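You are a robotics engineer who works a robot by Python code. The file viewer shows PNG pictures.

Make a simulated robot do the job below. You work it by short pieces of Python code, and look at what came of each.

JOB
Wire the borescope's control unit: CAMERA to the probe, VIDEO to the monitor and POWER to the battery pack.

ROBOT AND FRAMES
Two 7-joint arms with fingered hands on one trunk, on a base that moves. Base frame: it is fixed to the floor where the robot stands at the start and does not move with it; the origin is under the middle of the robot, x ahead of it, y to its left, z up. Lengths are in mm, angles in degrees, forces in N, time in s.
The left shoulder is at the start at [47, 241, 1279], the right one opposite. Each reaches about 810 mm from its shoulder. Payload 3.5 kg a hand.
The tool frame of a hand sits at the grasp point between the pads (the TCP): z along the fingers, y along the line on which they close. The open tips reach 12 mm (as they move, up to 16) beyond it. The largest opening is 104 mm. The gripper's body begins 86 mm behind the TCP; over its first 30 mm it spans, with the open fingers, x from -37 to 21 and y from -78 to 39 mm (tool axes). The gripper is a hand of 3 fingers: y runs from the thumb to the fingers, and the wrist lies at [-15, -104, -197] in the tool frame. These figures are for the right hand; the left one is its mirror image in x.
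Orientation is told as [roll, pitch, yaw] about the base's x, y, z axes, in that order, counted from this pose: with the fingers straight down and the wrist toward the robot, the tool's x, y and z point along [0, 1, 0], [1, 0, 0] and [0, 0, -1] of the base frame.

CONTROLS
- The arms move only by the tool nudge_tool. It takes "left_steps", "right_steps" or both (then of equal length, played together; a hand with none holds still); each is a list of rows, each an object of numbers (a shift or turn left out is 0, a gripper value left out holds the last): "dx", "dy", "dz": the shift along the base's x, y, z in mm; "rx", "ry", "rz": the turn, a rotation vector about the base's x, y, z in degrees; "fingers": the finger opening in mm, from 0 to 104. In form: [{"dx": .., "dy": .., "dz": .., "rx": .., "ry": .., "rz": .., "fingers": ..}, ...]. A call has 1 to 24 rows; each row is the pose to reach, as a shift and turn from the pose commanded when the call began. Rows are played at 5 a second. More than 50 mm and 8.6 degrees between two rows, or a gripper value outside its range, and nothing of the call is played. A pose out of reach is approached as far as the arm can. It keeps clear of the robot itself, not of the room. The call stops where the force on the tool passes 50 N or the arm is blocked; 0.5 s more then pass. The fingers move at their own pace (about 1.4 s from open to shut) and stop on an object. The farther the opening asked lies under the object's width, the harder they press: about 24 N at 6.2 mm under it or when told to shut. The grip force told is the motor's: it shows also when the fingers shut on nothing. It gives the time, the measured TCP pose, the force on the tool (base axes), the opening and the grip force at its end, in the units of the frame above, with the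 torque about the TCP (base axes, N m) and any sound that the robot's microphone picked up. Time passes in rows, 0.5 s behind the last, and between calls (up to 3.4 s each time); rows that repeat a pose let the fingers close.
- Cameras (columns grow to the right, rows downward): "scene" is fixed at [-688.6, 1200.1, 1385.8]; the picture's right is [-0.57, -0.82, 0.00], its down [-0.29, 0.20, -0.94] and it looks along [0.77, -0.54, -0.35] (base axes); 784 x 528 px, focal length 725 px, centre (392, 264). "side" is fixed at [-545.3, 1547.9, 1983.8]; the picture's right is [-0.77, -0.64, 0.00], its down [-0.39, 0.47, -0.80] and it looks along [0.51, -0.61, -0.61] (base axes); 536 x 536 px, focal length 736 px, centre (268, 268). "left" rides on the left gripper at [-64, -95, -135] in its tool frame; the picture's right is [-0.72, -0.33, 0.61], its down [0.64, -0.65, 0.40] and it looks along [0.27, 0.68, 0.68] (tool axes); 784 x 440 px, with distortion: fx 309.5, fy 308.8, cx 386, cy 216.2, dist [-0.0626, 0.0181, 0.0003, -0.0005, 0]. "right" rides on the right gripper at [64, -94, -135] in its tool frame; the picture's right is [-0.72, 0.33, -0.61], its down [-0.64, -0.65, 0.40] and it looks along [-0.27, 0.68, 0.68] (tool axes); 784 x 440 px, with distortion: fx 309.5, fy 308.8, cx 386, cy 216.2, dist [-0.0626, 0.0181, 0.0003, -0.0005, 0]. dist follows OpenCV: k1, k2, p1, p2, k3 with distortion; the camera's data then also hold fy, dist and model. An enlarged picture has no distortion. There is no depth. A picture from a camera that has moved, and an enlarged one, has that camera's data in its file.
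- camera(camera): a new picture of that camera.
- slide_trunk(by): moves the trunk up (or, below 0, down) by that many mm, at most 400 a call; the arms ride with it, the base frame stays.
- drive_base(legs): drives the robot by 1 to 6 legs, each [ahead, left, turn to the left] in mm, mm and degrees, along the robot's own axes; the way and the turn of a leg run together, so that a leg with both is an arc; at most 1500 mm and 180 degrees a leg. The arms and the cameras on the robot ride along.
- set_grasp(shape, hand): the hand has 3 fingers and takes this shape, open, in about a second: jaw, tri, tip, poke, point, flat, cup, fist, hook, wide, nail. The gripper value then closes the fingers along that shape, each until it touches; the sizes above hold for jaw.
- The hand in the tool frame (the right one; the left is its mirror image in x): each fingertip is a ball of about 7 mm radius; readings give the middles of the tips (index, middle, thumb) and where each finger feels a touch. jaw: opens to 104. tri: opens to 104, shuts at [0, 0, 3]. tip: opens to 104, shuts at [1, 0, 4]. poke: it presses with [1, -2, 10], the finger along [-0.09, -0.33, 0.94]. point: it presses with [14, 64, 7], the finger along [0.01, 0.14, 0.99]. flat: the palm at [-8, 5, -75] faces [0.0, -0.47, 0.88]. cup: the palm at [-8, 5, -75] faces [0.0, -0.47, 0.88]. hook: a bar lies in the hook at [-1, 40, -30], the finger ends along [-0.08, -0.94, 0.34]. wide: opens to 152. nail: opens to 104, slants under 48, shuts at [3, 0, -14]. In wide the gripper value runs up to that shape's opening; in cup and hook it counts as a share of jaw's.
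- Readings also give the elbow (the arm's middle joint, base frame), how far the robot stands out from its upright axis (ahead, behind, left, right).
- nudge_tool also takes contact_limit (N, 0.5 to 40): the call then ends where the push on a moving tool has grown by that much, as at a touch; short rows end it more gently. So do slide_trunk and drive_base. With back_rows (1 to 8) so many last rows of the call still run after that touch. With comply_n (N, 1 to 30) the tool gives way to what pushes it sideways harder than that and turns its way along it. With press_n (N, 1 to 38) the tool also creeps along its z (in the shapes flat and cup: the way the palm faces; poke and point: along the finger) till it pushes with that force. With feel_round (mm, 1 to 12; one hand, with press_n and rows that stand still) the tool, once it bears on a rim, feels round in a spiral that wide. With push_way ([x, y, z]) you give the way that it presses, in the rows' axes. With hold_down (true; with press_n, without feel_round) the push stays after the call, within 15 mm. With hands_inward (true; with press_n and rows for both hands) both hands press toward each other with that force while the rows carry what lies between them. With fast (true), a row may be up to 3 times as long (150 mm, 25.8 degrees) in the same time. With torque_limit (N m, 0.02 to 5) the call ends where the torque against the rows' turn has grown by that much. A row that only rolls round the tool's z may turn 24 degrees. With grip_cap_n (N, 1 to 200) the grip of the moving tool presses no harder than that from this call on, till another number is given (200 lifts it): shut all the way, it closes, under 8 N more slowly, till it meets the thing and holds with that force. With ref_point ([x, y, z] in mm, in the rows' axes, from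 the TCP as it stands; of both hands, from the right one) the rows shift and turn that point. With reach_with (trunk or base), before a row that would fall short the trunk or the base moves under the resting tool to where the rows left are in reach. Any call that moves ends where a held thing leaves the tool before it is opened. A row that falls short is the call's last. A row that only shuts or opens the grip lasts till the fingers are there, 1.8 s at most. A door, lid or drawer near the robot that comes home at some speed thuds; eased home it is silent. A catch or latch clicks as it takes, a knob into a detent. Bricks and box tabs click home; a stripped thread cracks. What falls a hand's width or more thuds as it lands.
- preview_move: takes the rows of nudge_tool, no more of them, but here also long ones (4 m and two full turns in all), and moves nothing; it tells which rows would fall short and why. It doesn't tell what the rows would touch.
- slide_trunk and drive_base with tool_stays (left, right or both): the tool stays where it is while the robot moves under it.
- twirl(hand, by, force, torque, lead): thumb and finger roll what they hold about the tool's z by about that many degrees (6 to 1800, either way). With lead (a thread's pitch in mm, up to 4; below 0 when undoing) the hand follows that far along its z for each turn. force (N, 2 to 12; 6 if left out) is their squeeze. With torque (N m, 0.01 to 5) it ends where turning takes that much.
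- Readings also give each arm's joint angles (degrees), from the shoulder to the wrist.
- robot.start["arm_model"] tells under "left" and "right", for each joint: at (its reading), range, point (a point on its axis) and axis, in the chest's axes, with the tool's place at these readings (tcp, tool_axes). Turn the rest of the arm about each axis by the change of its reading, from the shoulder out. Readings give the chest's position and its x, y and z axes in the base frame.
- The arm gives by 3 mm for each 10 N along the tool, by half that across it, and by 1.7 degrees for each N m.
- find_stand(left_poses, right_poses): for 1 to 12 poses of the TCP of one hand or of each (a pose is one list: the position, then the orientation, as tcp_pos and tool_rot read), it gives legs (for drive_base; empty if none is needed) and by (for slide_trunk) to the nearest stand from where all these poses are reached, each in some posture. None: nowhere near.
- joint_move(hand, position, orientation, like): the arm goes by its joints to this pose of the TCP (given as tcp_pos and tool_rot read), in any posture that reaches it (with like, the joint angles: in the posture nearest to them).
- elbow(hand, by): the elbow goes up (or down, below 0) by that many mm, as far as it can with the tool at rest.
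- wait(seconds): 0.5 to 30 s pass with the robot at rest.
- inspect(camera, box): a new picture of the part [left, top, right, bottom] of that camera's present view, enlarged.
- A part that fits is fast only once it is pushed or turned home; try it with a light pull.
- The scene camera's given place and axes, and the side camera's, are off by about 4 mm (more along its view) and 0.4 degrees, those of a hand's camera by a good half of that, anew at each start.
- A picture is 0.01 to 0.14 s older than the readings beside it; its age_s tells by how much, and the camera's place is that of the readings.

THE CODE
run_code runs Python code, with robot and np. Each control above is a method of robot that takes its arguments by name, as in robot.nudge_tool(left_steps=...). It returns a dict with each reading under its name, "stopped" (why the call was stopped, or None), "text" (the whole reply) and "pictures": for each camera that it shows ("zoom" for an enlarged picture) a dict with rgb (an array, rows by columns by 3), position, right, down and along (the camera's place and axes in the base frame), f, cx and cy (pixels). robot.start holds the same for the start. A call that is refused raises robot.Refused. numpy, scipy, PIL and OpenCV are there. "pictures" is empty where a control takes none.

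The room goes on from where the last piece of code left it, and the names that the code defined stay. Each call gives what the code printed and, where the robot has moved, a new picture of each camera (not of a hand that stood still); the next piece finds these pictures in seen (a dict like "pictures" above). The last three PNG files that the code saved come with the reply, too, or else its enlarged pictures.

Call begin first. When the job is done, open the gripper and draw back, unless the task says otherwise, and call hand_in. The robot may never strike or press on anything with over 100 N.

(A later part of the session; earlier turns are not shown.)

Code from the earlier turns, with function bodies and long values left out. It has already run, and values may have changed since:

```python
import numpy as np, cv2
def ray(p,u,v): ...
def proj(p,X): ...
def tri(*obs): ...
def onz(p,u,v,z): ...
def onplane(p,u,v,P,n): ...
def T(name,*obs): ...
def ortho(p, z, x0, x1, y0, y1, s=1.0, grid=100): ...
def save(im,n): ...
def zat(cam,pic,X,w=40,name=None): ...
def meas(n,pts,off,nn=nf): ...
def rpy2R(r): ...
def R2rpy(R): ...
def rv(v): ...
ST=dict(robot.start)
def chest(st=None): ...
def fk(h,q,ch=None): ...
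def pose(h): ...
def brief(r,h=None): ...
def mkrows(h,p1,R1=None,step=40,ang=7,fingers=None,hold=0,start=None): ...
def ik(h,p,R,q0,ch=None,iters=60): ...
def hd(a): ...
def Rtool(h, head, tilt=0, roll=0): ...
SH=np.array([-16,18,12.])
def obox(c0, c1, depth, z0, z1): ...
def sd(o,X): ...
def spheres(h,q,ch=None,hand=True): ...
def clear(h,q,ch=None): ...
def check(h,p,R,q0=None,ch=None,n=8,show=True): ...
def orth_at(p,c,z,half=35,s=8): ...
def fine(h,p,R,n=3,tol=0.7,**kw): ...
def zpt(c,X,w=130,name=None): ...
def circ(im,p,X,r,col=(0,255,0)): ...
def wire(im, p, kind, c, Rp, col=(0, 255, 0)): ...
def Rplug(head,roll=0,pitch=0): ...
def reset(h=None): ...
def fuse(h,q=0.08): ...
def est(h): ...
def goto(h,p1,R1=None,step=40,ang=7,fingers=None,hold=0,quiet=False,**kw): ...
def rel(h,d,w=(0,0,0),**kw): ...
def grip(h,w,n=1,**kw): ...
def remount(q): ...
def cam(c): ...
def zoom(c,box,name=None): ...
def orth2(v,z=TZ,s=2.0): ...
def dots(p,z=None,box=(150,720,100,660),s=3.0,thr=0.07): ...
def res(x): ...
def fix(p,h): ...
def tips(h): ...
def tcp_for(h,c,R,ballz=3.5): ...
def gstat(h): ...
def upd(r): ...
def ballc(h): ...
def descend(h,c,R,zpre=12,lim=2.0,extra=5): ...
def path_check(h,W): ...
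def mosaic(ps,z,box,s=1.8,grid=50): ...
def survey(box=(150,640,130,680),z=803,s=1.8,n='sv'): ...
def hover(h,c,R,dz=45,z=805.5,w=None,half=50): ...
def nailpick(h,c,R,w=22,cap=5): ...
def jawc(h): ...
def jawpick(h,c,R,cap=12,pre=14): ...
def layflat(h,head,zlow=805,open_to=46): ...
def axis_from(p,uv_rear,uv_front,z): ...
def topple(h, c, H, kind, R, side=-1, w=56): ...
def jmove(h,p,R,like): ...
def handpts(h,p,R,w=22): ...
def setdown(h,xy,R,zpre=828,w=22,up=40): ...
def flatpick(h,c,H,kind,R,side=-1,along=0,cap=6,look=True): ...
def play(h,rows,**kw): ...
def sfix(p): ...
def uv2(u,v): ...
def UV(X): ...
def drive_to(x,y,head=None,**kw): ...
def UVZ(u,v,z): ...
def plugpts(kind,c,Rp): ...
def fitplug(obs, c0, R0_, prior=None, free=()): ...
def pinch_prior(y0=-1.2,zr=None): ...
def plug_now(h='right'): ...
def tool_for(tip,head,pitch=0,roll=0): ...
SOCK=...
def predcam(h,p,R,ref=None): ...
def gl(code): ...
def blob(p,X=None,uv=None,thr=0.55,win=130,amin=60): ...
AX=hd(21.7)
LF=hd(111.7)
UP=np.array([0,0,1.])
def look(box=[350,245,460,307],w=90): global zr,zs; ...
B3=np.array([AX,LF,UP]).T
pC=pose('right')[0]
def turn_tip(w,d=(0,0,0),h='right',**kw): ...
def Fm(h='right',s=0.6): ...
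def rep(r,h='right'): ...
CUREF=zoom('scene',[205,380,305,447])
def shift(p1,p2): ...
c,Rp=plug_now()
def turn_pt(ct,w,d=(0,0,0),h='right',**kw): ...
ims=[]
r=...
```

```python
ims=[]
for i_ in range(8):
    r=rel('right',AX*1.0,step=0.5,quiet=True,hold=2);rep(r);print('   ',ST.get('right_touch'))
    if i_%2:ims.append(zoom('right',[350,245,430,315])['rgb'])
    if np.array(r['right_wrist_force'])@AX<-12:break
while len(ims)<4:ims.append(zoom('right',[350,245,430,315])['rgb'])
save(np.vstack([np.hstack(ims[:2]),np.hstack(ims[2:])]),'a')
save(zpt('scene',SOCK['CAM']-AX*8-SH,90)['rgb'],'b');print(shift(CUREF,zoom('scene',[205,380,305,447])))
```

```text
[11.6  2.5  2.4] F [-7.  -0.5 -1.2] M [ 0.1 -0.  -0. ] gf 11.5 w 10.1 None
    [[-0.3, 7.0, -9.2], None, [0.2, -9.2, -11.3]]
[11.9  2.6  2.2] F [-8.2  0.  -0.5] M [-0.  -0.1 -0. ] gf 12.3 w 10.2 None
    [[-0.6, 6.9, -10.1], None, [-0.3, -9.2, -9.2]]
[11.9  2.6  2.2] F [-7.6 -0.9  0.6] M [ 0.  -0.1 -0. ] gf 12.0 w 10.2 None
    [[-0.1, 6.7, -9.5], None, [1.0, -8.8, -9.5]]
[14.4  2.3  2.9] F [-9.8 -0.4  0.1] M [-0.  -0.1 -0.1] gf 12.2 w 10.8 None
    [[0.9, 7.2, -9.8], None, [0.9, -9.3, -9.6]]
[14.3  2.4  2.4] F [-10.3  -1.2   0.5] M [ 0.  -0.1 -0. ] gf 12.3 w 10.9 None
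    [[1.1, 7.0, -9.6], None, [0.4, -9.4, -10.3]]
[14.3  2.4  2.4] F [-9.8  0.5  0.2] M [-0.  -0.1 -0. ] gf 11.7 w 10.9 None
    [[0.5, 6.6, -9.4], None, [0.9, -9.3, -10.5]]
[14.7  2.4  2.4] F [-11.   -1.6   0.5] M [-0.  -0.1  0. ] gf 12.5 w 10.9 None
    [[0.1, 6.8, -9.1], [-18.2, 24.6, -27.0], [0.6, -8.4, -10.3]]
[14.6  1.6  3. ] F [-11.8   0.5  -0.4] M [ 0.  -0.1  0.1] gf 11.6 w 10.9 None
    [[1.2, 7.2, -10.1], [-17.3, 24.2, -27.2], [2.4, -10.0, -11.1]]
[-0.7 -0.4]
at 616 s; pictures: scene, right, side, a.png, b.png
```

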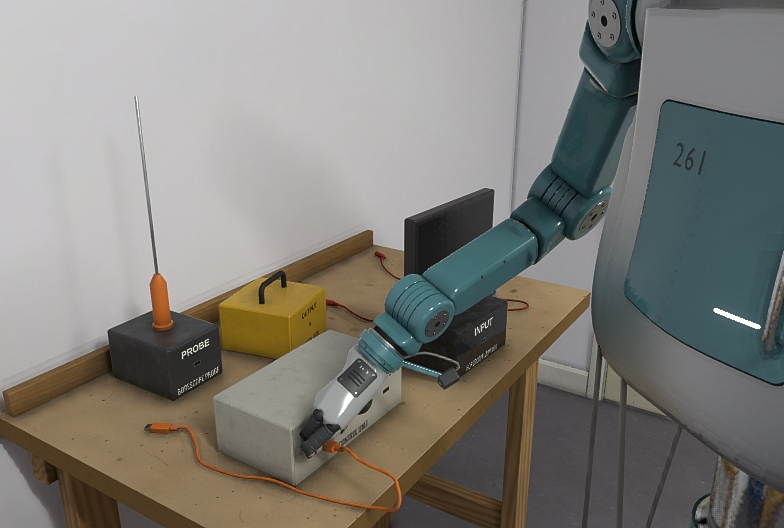

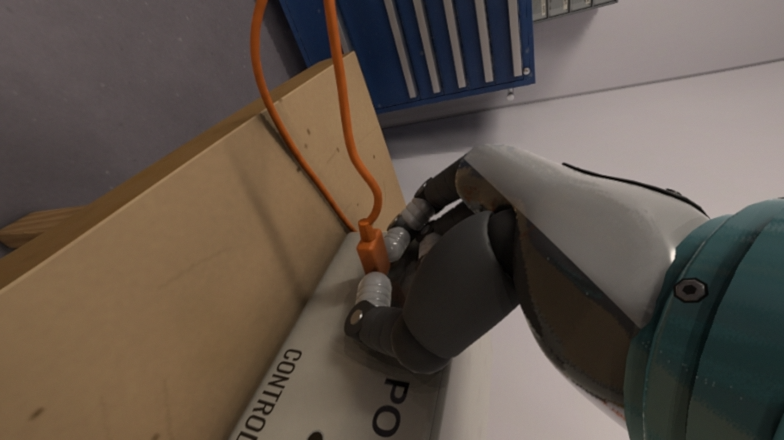

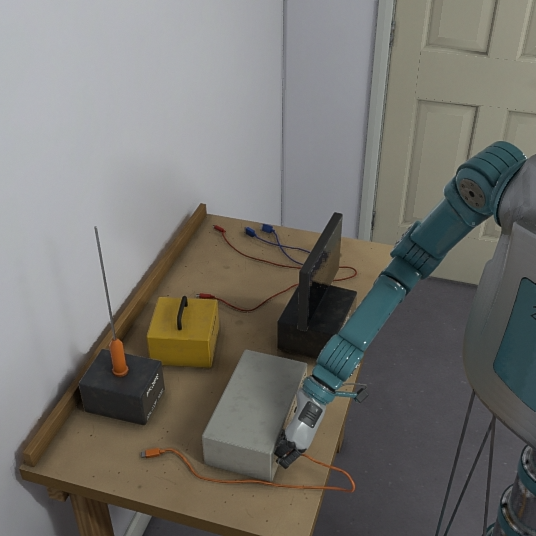

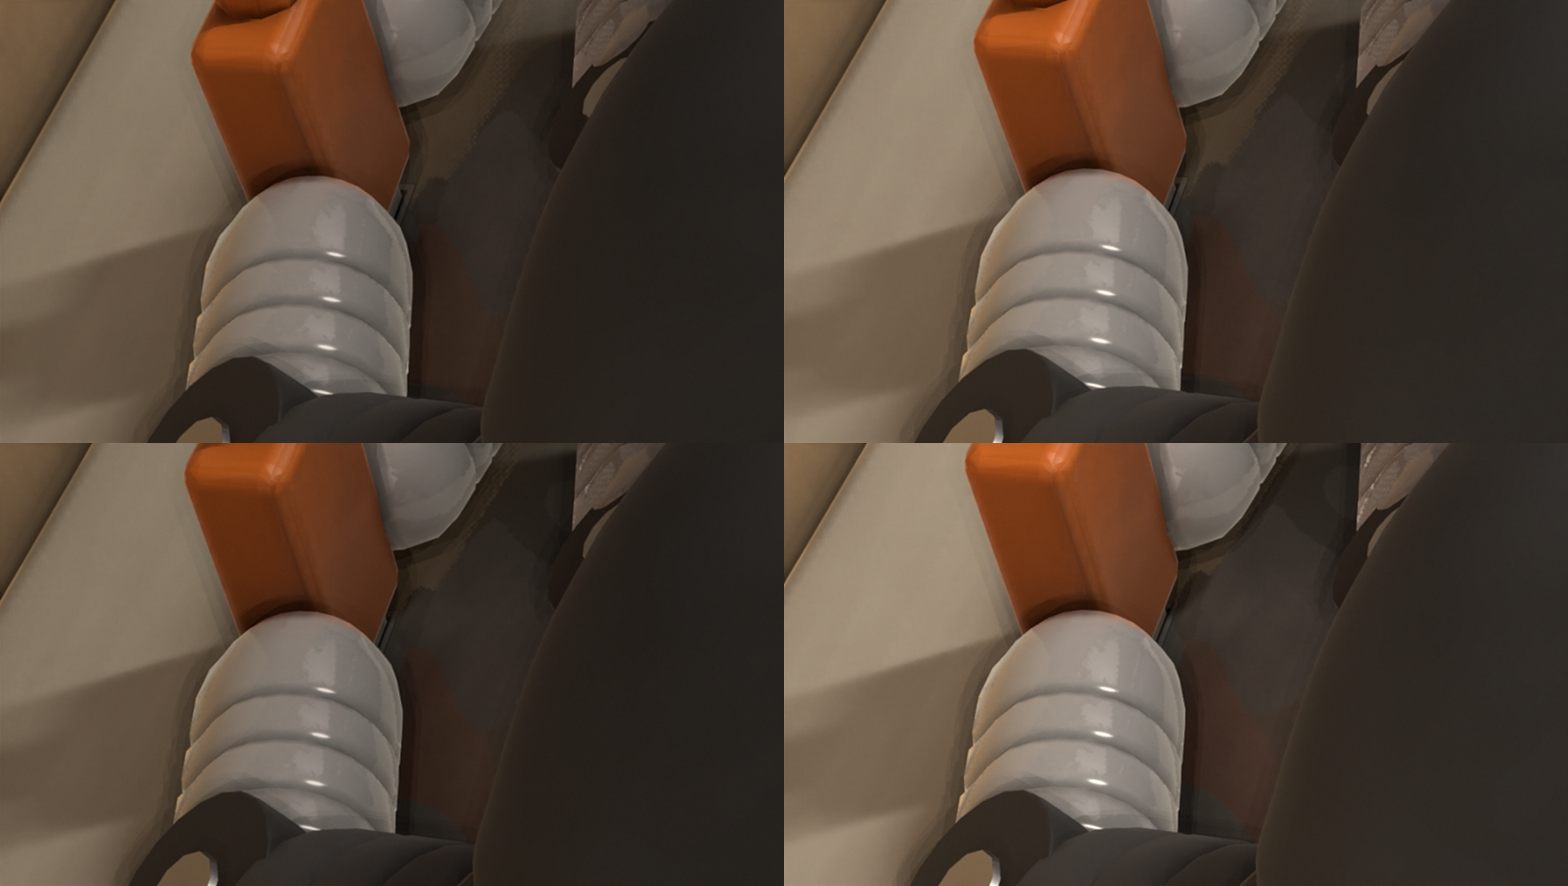

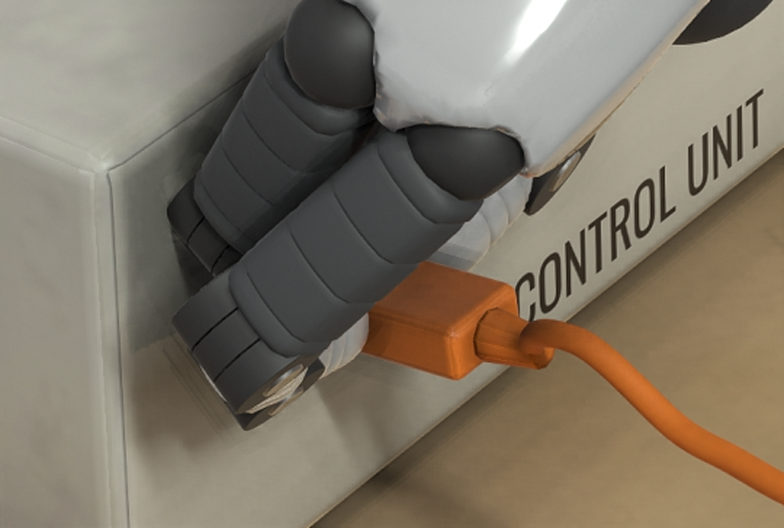

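```python
r=rel('right',-AX*5,step=1,quiet=True,hold=1);rep(r)
r=grip('right',30,3);rep(r)
r=rel('right',-AX*12+UP*45,step=8,quiet=True);rep(r)
r=rel('right',UP*40-LF*30,step=15,quiet=True)
save(zpt('scene',SOCK['CAM']-AX*8-SH,70)['rgb'],'b');save(zpt('side',SOCK['CAM']-AX*8-SH,50)['rgb'],'c');save(zpt('right',SOCK['CAM']-AX*8,110)['rgb'],'a')
```

```text
[14.3  1.6  3. ] F [-4.  -0.5 -0.7] M [ 0.  -0.1  0. ] gf 12.0 w 10.4 None
[14.8  1.8  2.8] F [-5.  -2.3  0.2] M [ 0.1 -0.1  0.1] gf 0.0 w 29.8 None
[ 4.9  1.7 46.6] F [-0.8 -0.1 -0.1] M [-0.  0. -0.] gf 0.0 w 29.7 None
at 622 s; pictures: scene, right, side, b.png, c.png, a.png
```

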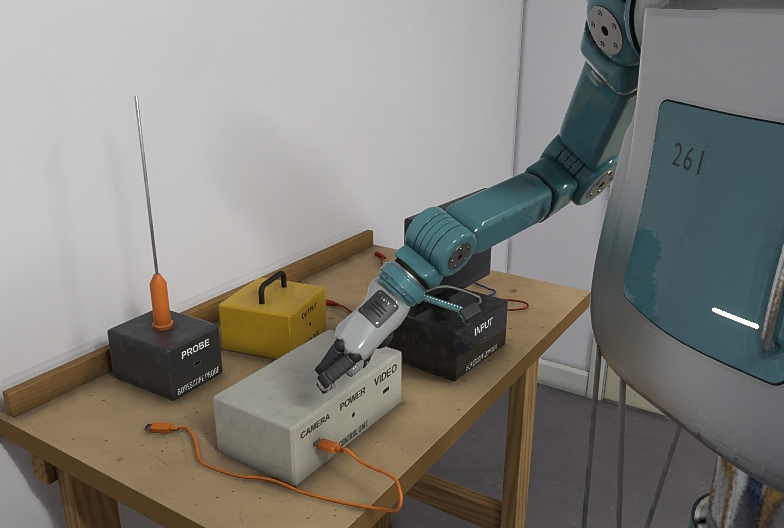

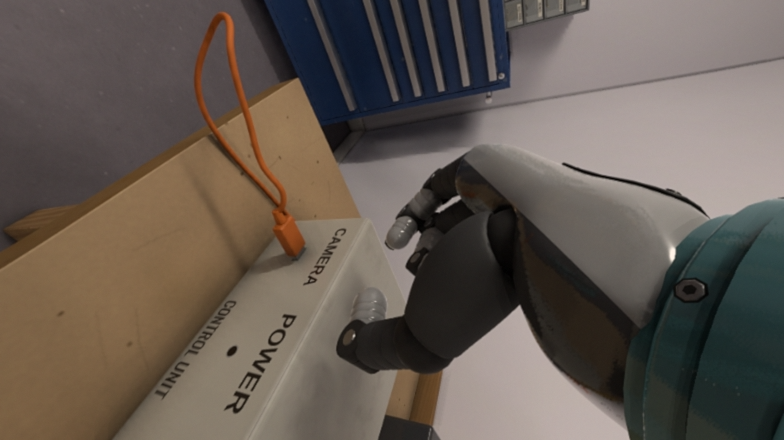

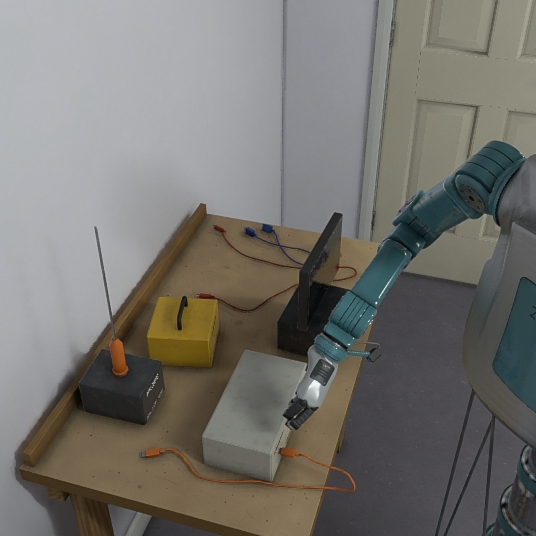

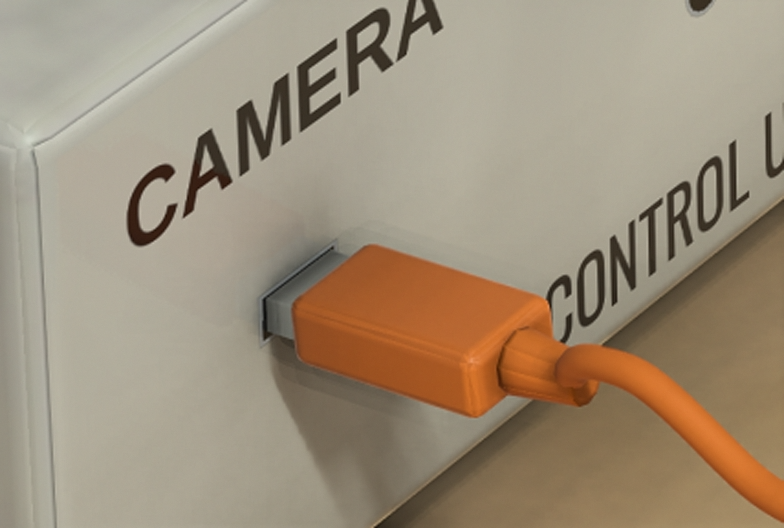

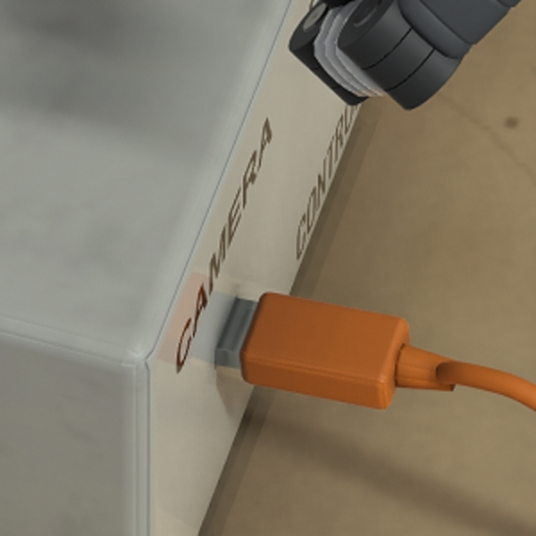

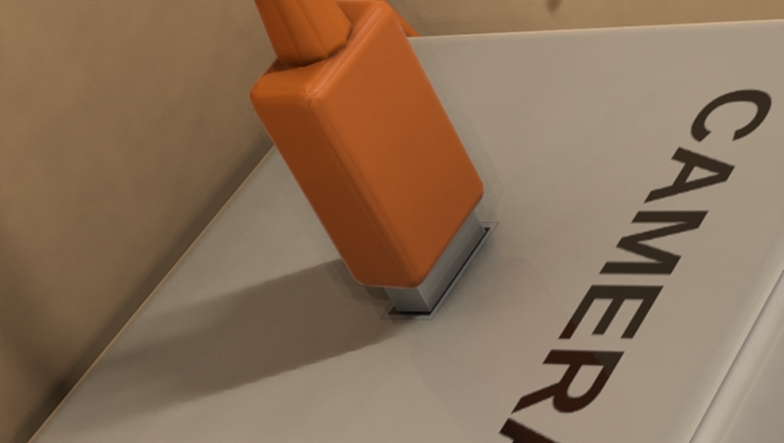

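```python
Rpush=Rtool('right',21.3,28,0)
PIN=np.array([1.5,-1.2,-12.5])
def boot_pose(s,head,gap,R):return np.array(s)-hd(head)*(26+gap+8.5)-R@PIN
t_=boot_pose(SOCK['CAM'],21.3,5,Rpush)
path_check('right',[(t_+UP*40,Rpush),(t_,Rpush)])
goto('right',t_+UP*40,Rpush,step=20,quiet=True,fingers=26)
goto('right',t_,Rpush,step=5,contact_limit=2);gstat('right')
save(zoom('right',[330,225,460,315])['rgb'],'a');save(zpt('scene',SOCK['CAM']-AX*22-SH,90)['rgb'],'b');save(zpt('side',SOCK['CAM']-AX*22-SH,70)['rgb'],'c')
```

```text
err 0/0 end (56, 'cu', 'palm') worst (56, 'cu', 'palm') q [-17.  33. -14. 109.   7. -39. -15.] elbow [ -30.  419. 1122.]
err 0/0 end (34, 'cu', 'palm') worst (34, 'cu', 'palm') q [-15.  30. -15. 100.   5. -32. -16.] elbow [ -43.  428. 1113.]
t626 stopped=None
 right pos [-8.4, 817.8, 835.6] rot [-28.0, -0.1, 111.5] F [0.1, 0.1, -0.2] M [-0.01, -0.02, -0.01] w 25.1 gf 0.1 elbow [-41.5, 427.7, 1112.5] q [-14.4, 30.3, -15.6, 99.3, 5.2, -31.7, -15.7]
 grip w 25.1 gf 0.1 tips [[2.5, 19.8, -13.0], [-9.3, -4.3, -47.9], [2.0, -21.8, -15.0]] touch None F [0.1, 0.1, -0.2]
at 626 s; pictures: scene, right, side, a.png, b.png, c.png
```

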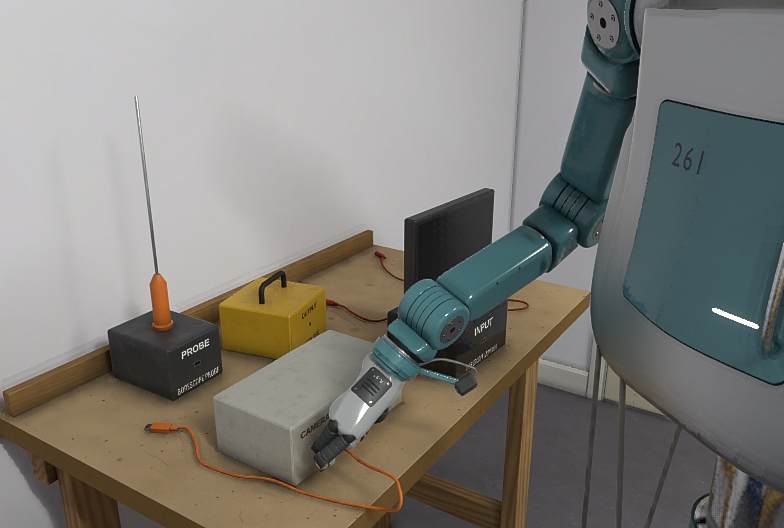

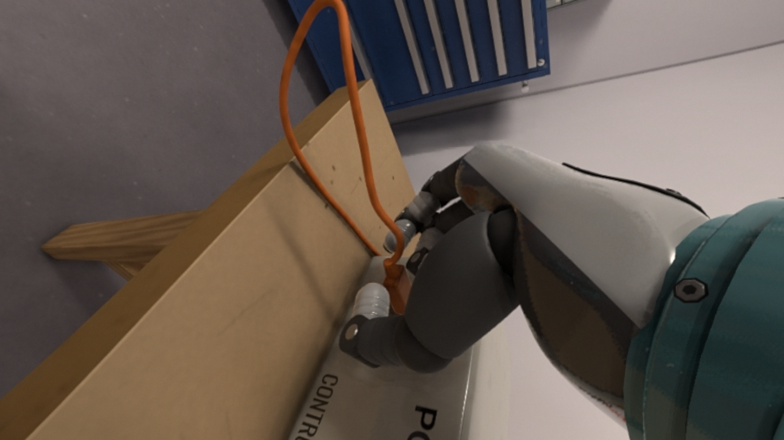

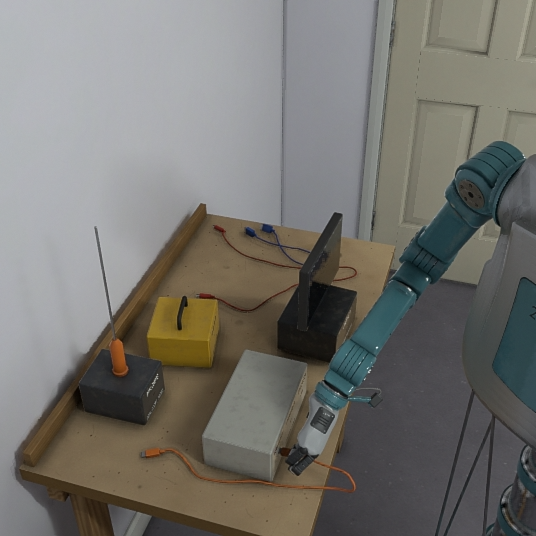

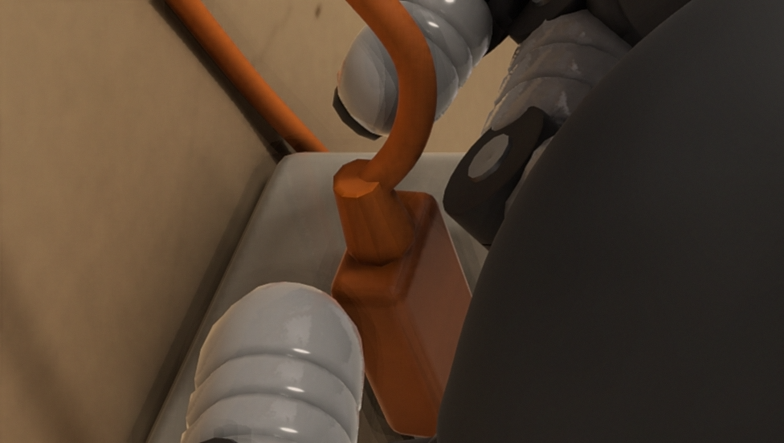

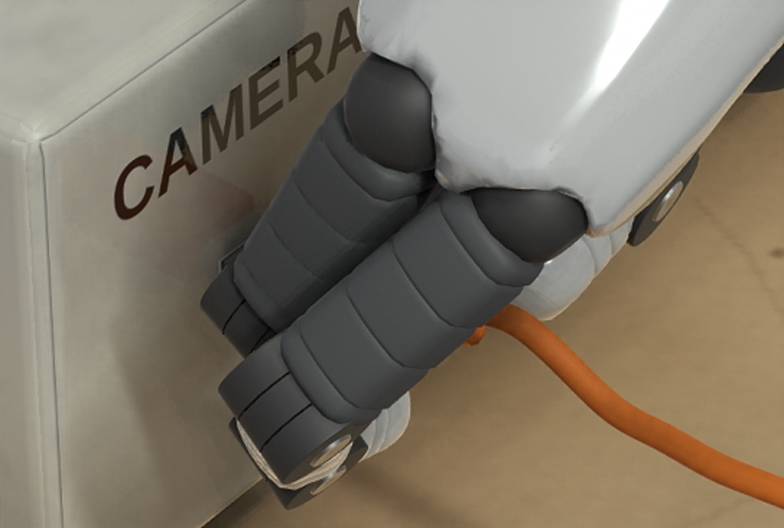

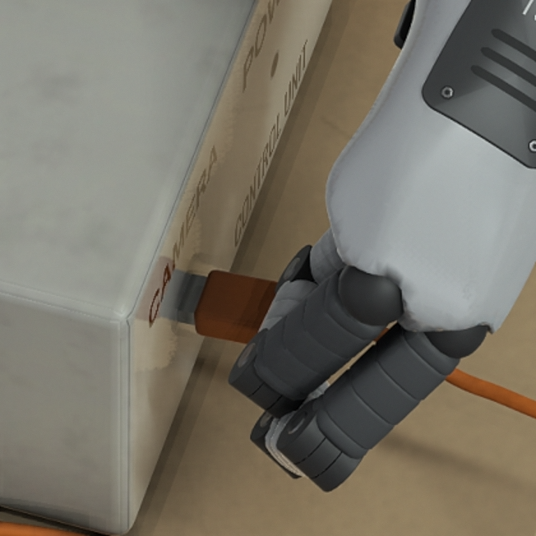

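```python
rel('right',UP*3,step=3,quiet=True)
grip('right',0,6,grip_cap_n=10);gstat('right')
pC=pose('right')[0]
def gapv():return zpt('side',SOCK['CAM']-AX*10-SH,44)['rgb'][130:400]
ims=[gapv()];z1=zoom('right',[330,225,460,315])
for i_ in range(7):
    r=rel('right',AX*2.0,step=0.7,quiet=True,hold=2);rep(r);print('   ',ST.get('right_touch'))
    ims.append(gapv())
    if np.array(r['right_wrist_force'])@AX<-14:break
while len(ims)<8:ims.append(ims[-1]*0)
save(np.hstack([np.vstack(ims[:4]),np.vstack(ims[4:])]),'b');save(np.vstack([z1['rgb'],zoom('right',[330,225,460,315])['rgb']]),'a');print(shift(CUREF,zoom('scene',[205,380,305,447])))
```

```text
grip w 9.3 gf 9.9 tips [[2.7, 11.2, -12.7], [-9.0, -3.3, -58.3], [2.7, -14.8, -15.1]] touch [[-1.1, 6.0, -8.0], None, [-1.3, -9.9, -6.7]] F [-1.9, 0.4, -0.5]
[0. 0. 0.] F [-2.8  0.7 -0.2] M [-0.  0.  0.] gf 10.3 w 9.3 None
    [[-1.1, 6.0, -8.1], None, [-0.9, -9.9, -6.6]]
[1.6 0.2 1. ] F [-5.5  0.3  0. ] M [-0.  -0.1 -0. ] gf 10.2 w 9.2 None
    [[-1.3, 6.4, -6.8], None, [-0.3, -10.3, -7.2]]
[ 2.9 -2.   0.8] F [-8.2  0.2 -0.1] M [ 0.  -0.1  0. ] gf 10.2 w 10.0 None
    [[0.5, 5.9, -8.0], None, [0.6, -10.0, -8.0]]
[ 4.7 -1.7 -0.6] F [-4.8 -0.5 -0.7] M [-0.  -0.1 -0. ] gf 9.7 w 10.1 None
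    [[-0.6, 6.7, -7.8], None, [-0.6, -9.0, -9.7]]
[ 6.1 -1.1  1.1] F [-8.4 -0.2  0. ] M [-0.  -0.1  0. ] gf 9.9 w 10.1 None
    [[0.2, 7.5, -8.5], None, [0.4, -9.3, -9.6]]
[ 8.8 -2.4  0.8] F [-3.9  0.2 -0.7] M [ 0. -0.  0.] gf 9.8 w 10.2 None
    [[0.0, 7.0, -8.8], None, [-2.1, -9.0, -10.1]]
[12.6 -1.8 -0.4] F [-4.9  1.  -0.1] M [ 0.1 -0.   0. ] gf 10.2 w 9.3 None
    [[1.0, 7.1, -7.7], None, [2.1, -9.5, -14.6]]
[-1.7 -0.4]
at 637 s; pictures: scene, right, side, b.png, a.png
```

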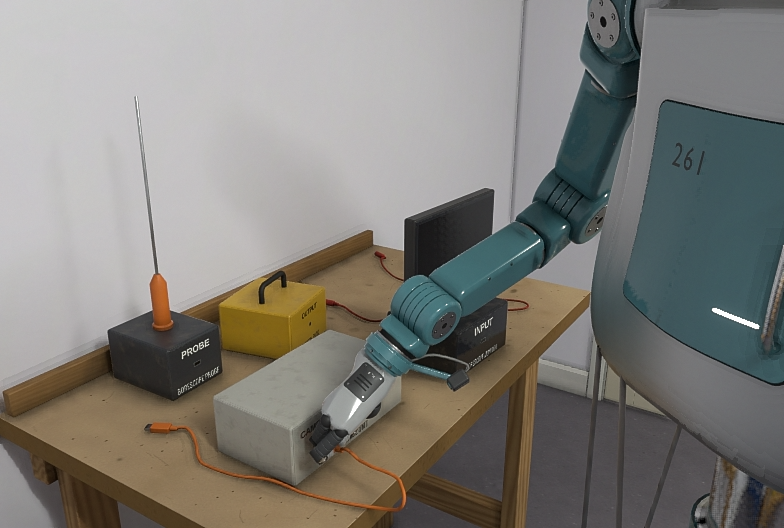

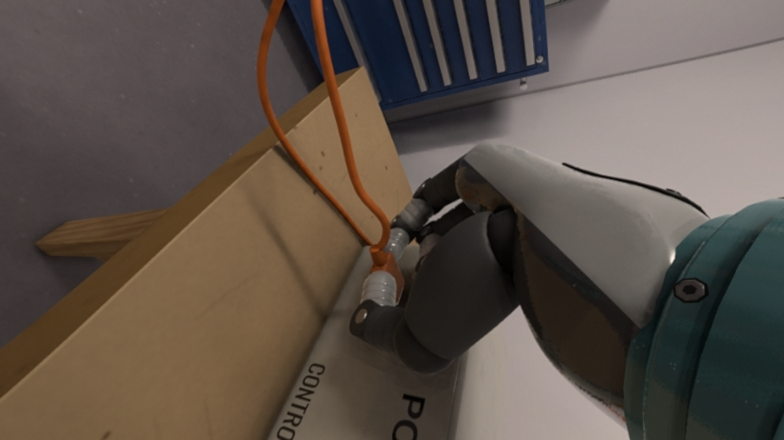

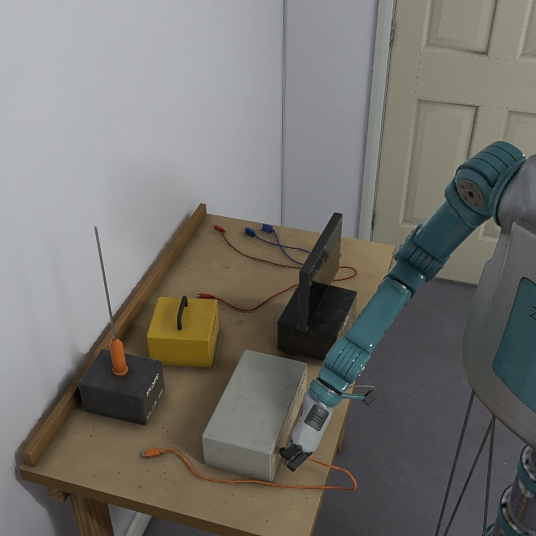

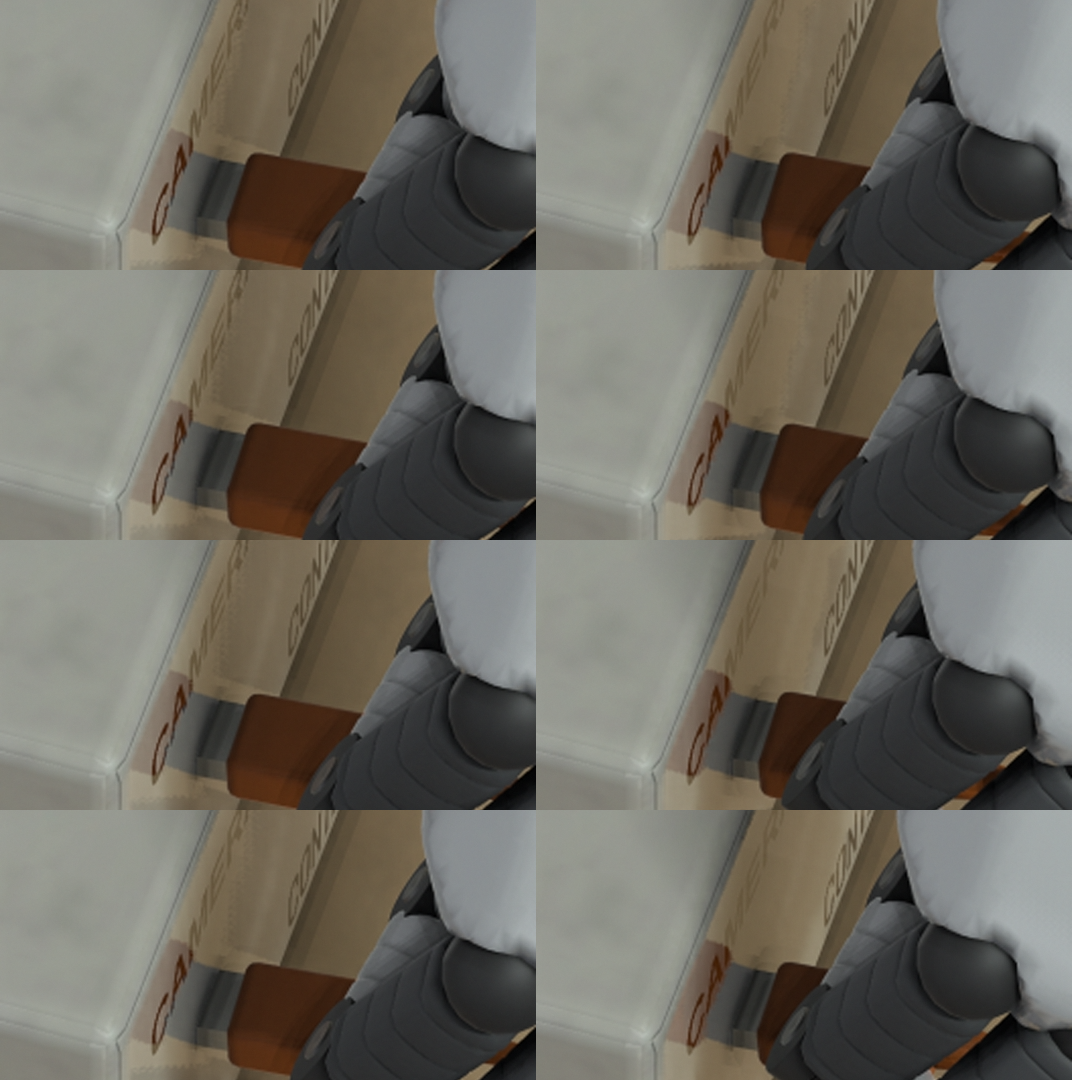

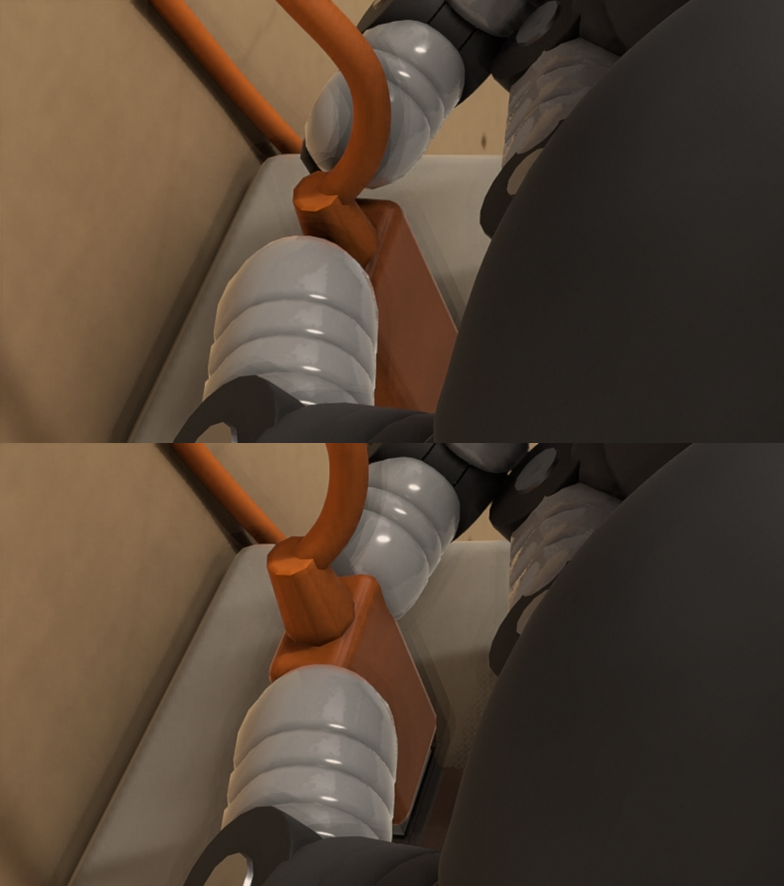

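```python
rel('right',-AX*2,step=1,quiet=True)
grip('right',0,4,grip_cap_n=26);gstat('right')
ims=[gapv()];z1=zoom('right',[330,225,460,315])
for i_ in range(7):
    r=rel('right',AX*2.0,step=0.7,quiet=True,hold=2);rep(r);print('   ',ST.get('right_touch'))
    ims.append(gapv())
    if np.array(r['right_wrist_force'])@AX<-16 or ST.get('right_touch',[0,0])[1]:break
while len(ims)<8:ims.append(ims[-1]*0)
save(np.hstack([np.vstack(ims[:4]),np.vstack(ims[4:])]),'b');save(np.vstack([z1['rgb'],zoom('right',[330,225,460,315])['rgb']]),'a');print(shift(CUREF,zoom('scene',[205,380,305,447])))
```

```text
grip w 4.4 gf 24.0 tips [[3.3, 8.4, -13.0], [-9.1, -2.8, -58.6], [1.9, -12.8, -14.9]] touch [[3.3, 7.2, -11.9], None, [2.6, -9.2, -11.8]] F [-1.8, -0.9, 0.8]
[11.2 -1.1  0.1] F [-5.3 -1.1 -0.2] M [-0. -0. -0.] gf 23.9 w 4.2 None
    [[2.5, 7.3, -12.3], None, [1.9, -9.1, -12.2]]
[12.5 -2.2  0.4] F [-9.3 -0.9  0.7] M [-0.  -0.1 -0. ] gf 23.6 w 4.2 None
    [[3.4, 6.4, -12.1], None, [2.1, -9.1, -11.9]]
[12.9 -2.3  0.7] F [-11.2  -1.3  -0.2] M [-0.  -0.1  0. ] gf 24.1 w 4.2 None
    [[2.8, 6.9, -12.2], None, [1.7, -9.0, -11.8]]
  !! heard: snap
[16.  -1.6 -0.8] F [-9.1  0.2  0.3] M [-0.  -0.1  0. ] gf 24.3 w 4.4 None
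    [[2.4, 5.5, -12.5], None, [2.2, -8.8, -13.5]]
[17.6 -1.6 -0.7] F [-11.7   1.5  -0.2] M [-0.  -0.1 -0. ] gf 23.7 w 4.5 None
    [[3.8, 6.1, -11.9], None, [1.5, -9.0, -13.3]]
[18.9 -0.5 -0.7] F [-11.3   2.4  -0.3] M [-0.  -0.1 -0. ] gf 24.1 w 4.5 None
    [[2.8, 5.9, -12.3], None, [1.9, -9.0, -11.9]]
[21.2 -0.3  0.4] F [-12.    2.3   0.8] M [-0.  -0.1 -0. ] gf 24.4 w 4.5 None
    [[3.0, 6.3, -12.1], None, [2.3, -8.6, -13.5]]
[-83.1 -65.9]
at 647 s; pictures: scene, right, side, b.png, a.png
```

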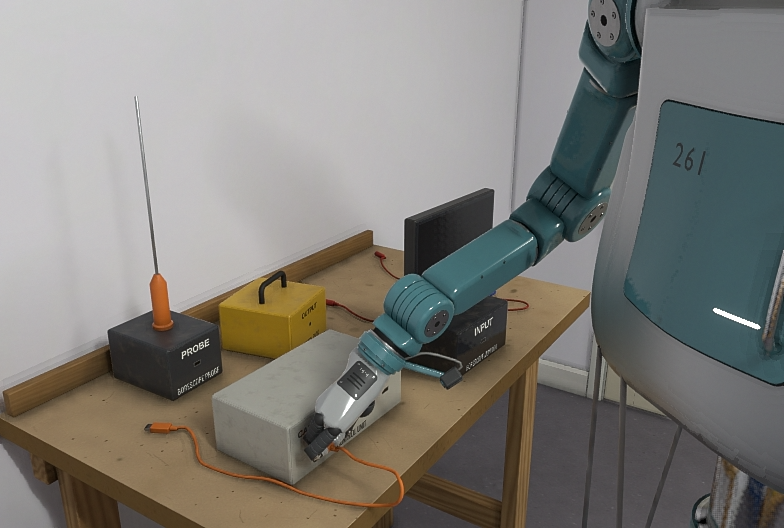

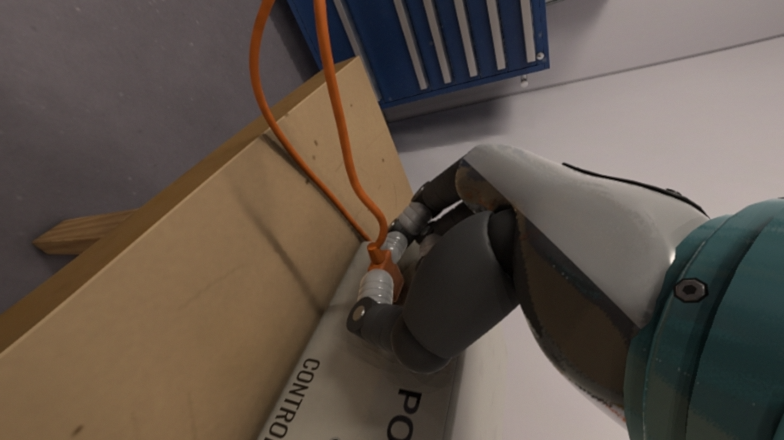

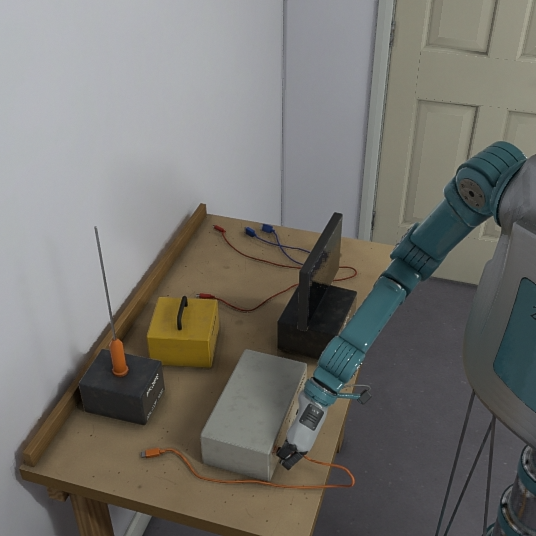

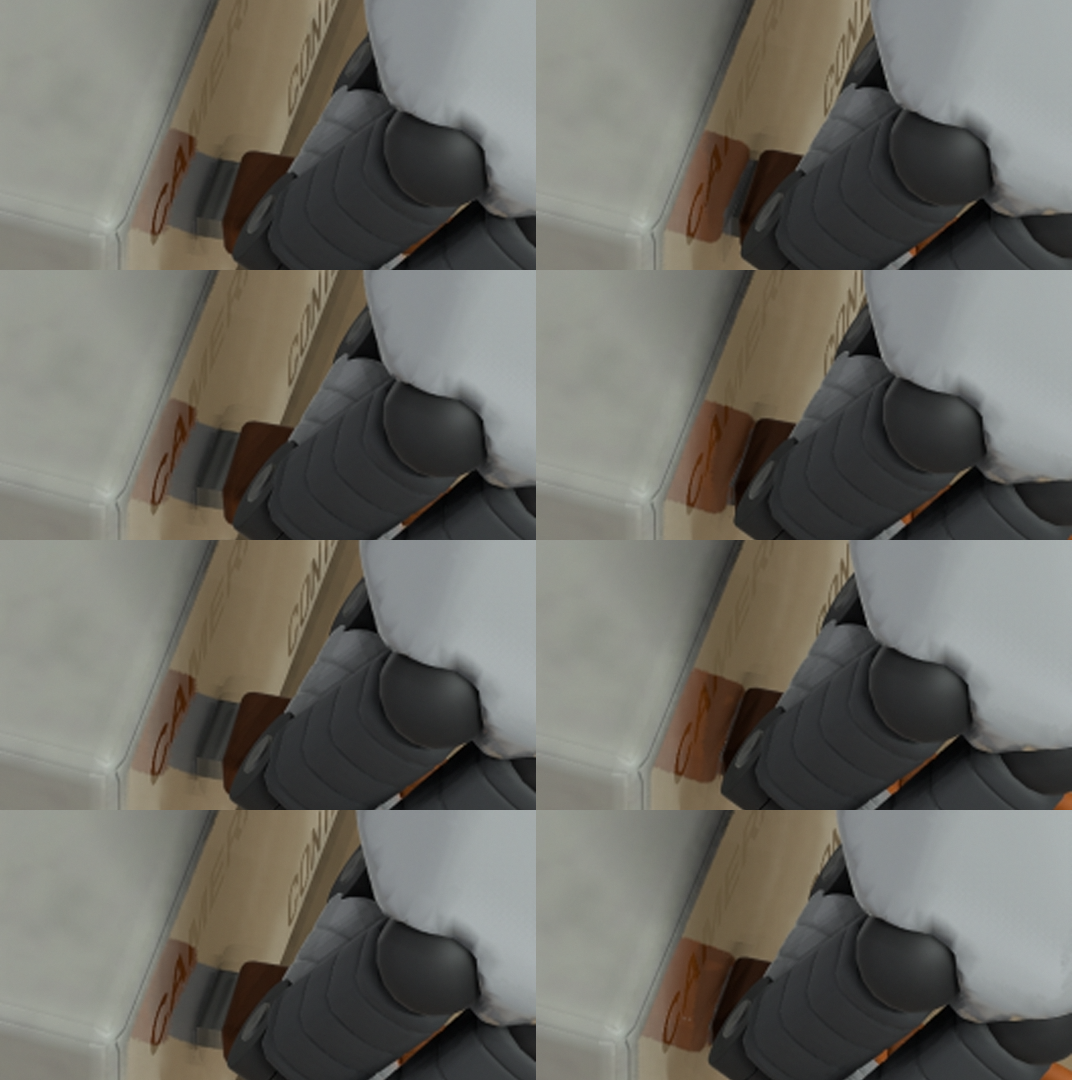

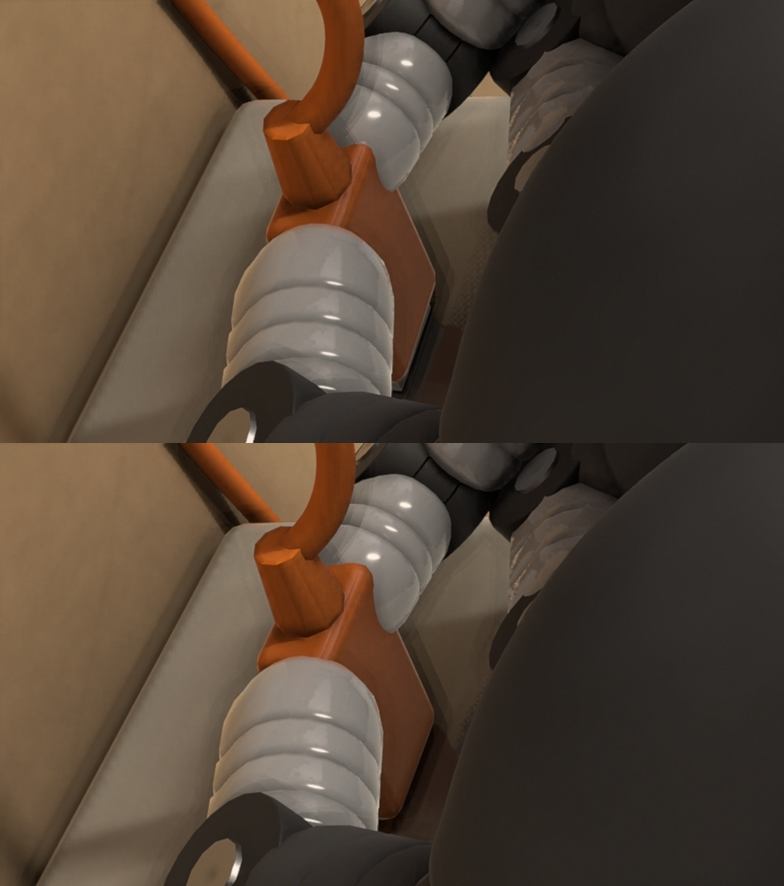

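```python
for i_ in range(6):
    r=rel('right',-AX*(3 if i_==0 else 1.2),step=0.7,quiet=True,hold=2);rep(r)
    if np.array(r['right_wrist_force'])@AX>2.5:break
g1=gapv()
r=rel('right',AX*1,step=0.7,quiet=True)
grip('right',30,4,grip_cap_n=12)
r=rel('right',-AX*12+UP*45,step=8,quiet=True)
r=rel('right',UP*40-LF*30,step=15,quiet=True)
save(zpt('scene',SOCK['CAM']-AX*8-SH,70)['rgb'],'b');save(np.vstack([g1,gapv()]),'c');save(zpt('right',SOCK['CAM']-AX*8,110)['rgb'],'a')
```

```text
[21.1 -0.3  0.6] F [-7.5  3.7 -0.1] M [ 0.  -0.1 -0. ] gf 23.8 w 4.4 None
[20.7 -0.6  0.6] F [-5.2  2.7 -0.3] M [-0.  -0.1 -0. ] gf 23.9 w 4.5 None
[19.6 -1.8  0.5] F [-3.9  3.1  0.7] M [-0.  -0.1 -0.1] gf 24.5 w 4.5 None
[19.5 -1.7  0.6] F [-2.3  2.9  0.6] M [ 0.   0.  -0.1] gf 24.4 w 4.5 None
[19.2 -2.1  0.6] F [-0.8  3.3 -0.2] M [-0.1  0.  -0. ] gf 24.1 w 4.4 None
[18.5 -1.3  0.2] F [2.1 2.9 0.7] M [-0.   0.  -0.1] gf 24.0 w 4.4 None
at 658 s; pictures: scene, right, side, b.png, c.png, a.png
```

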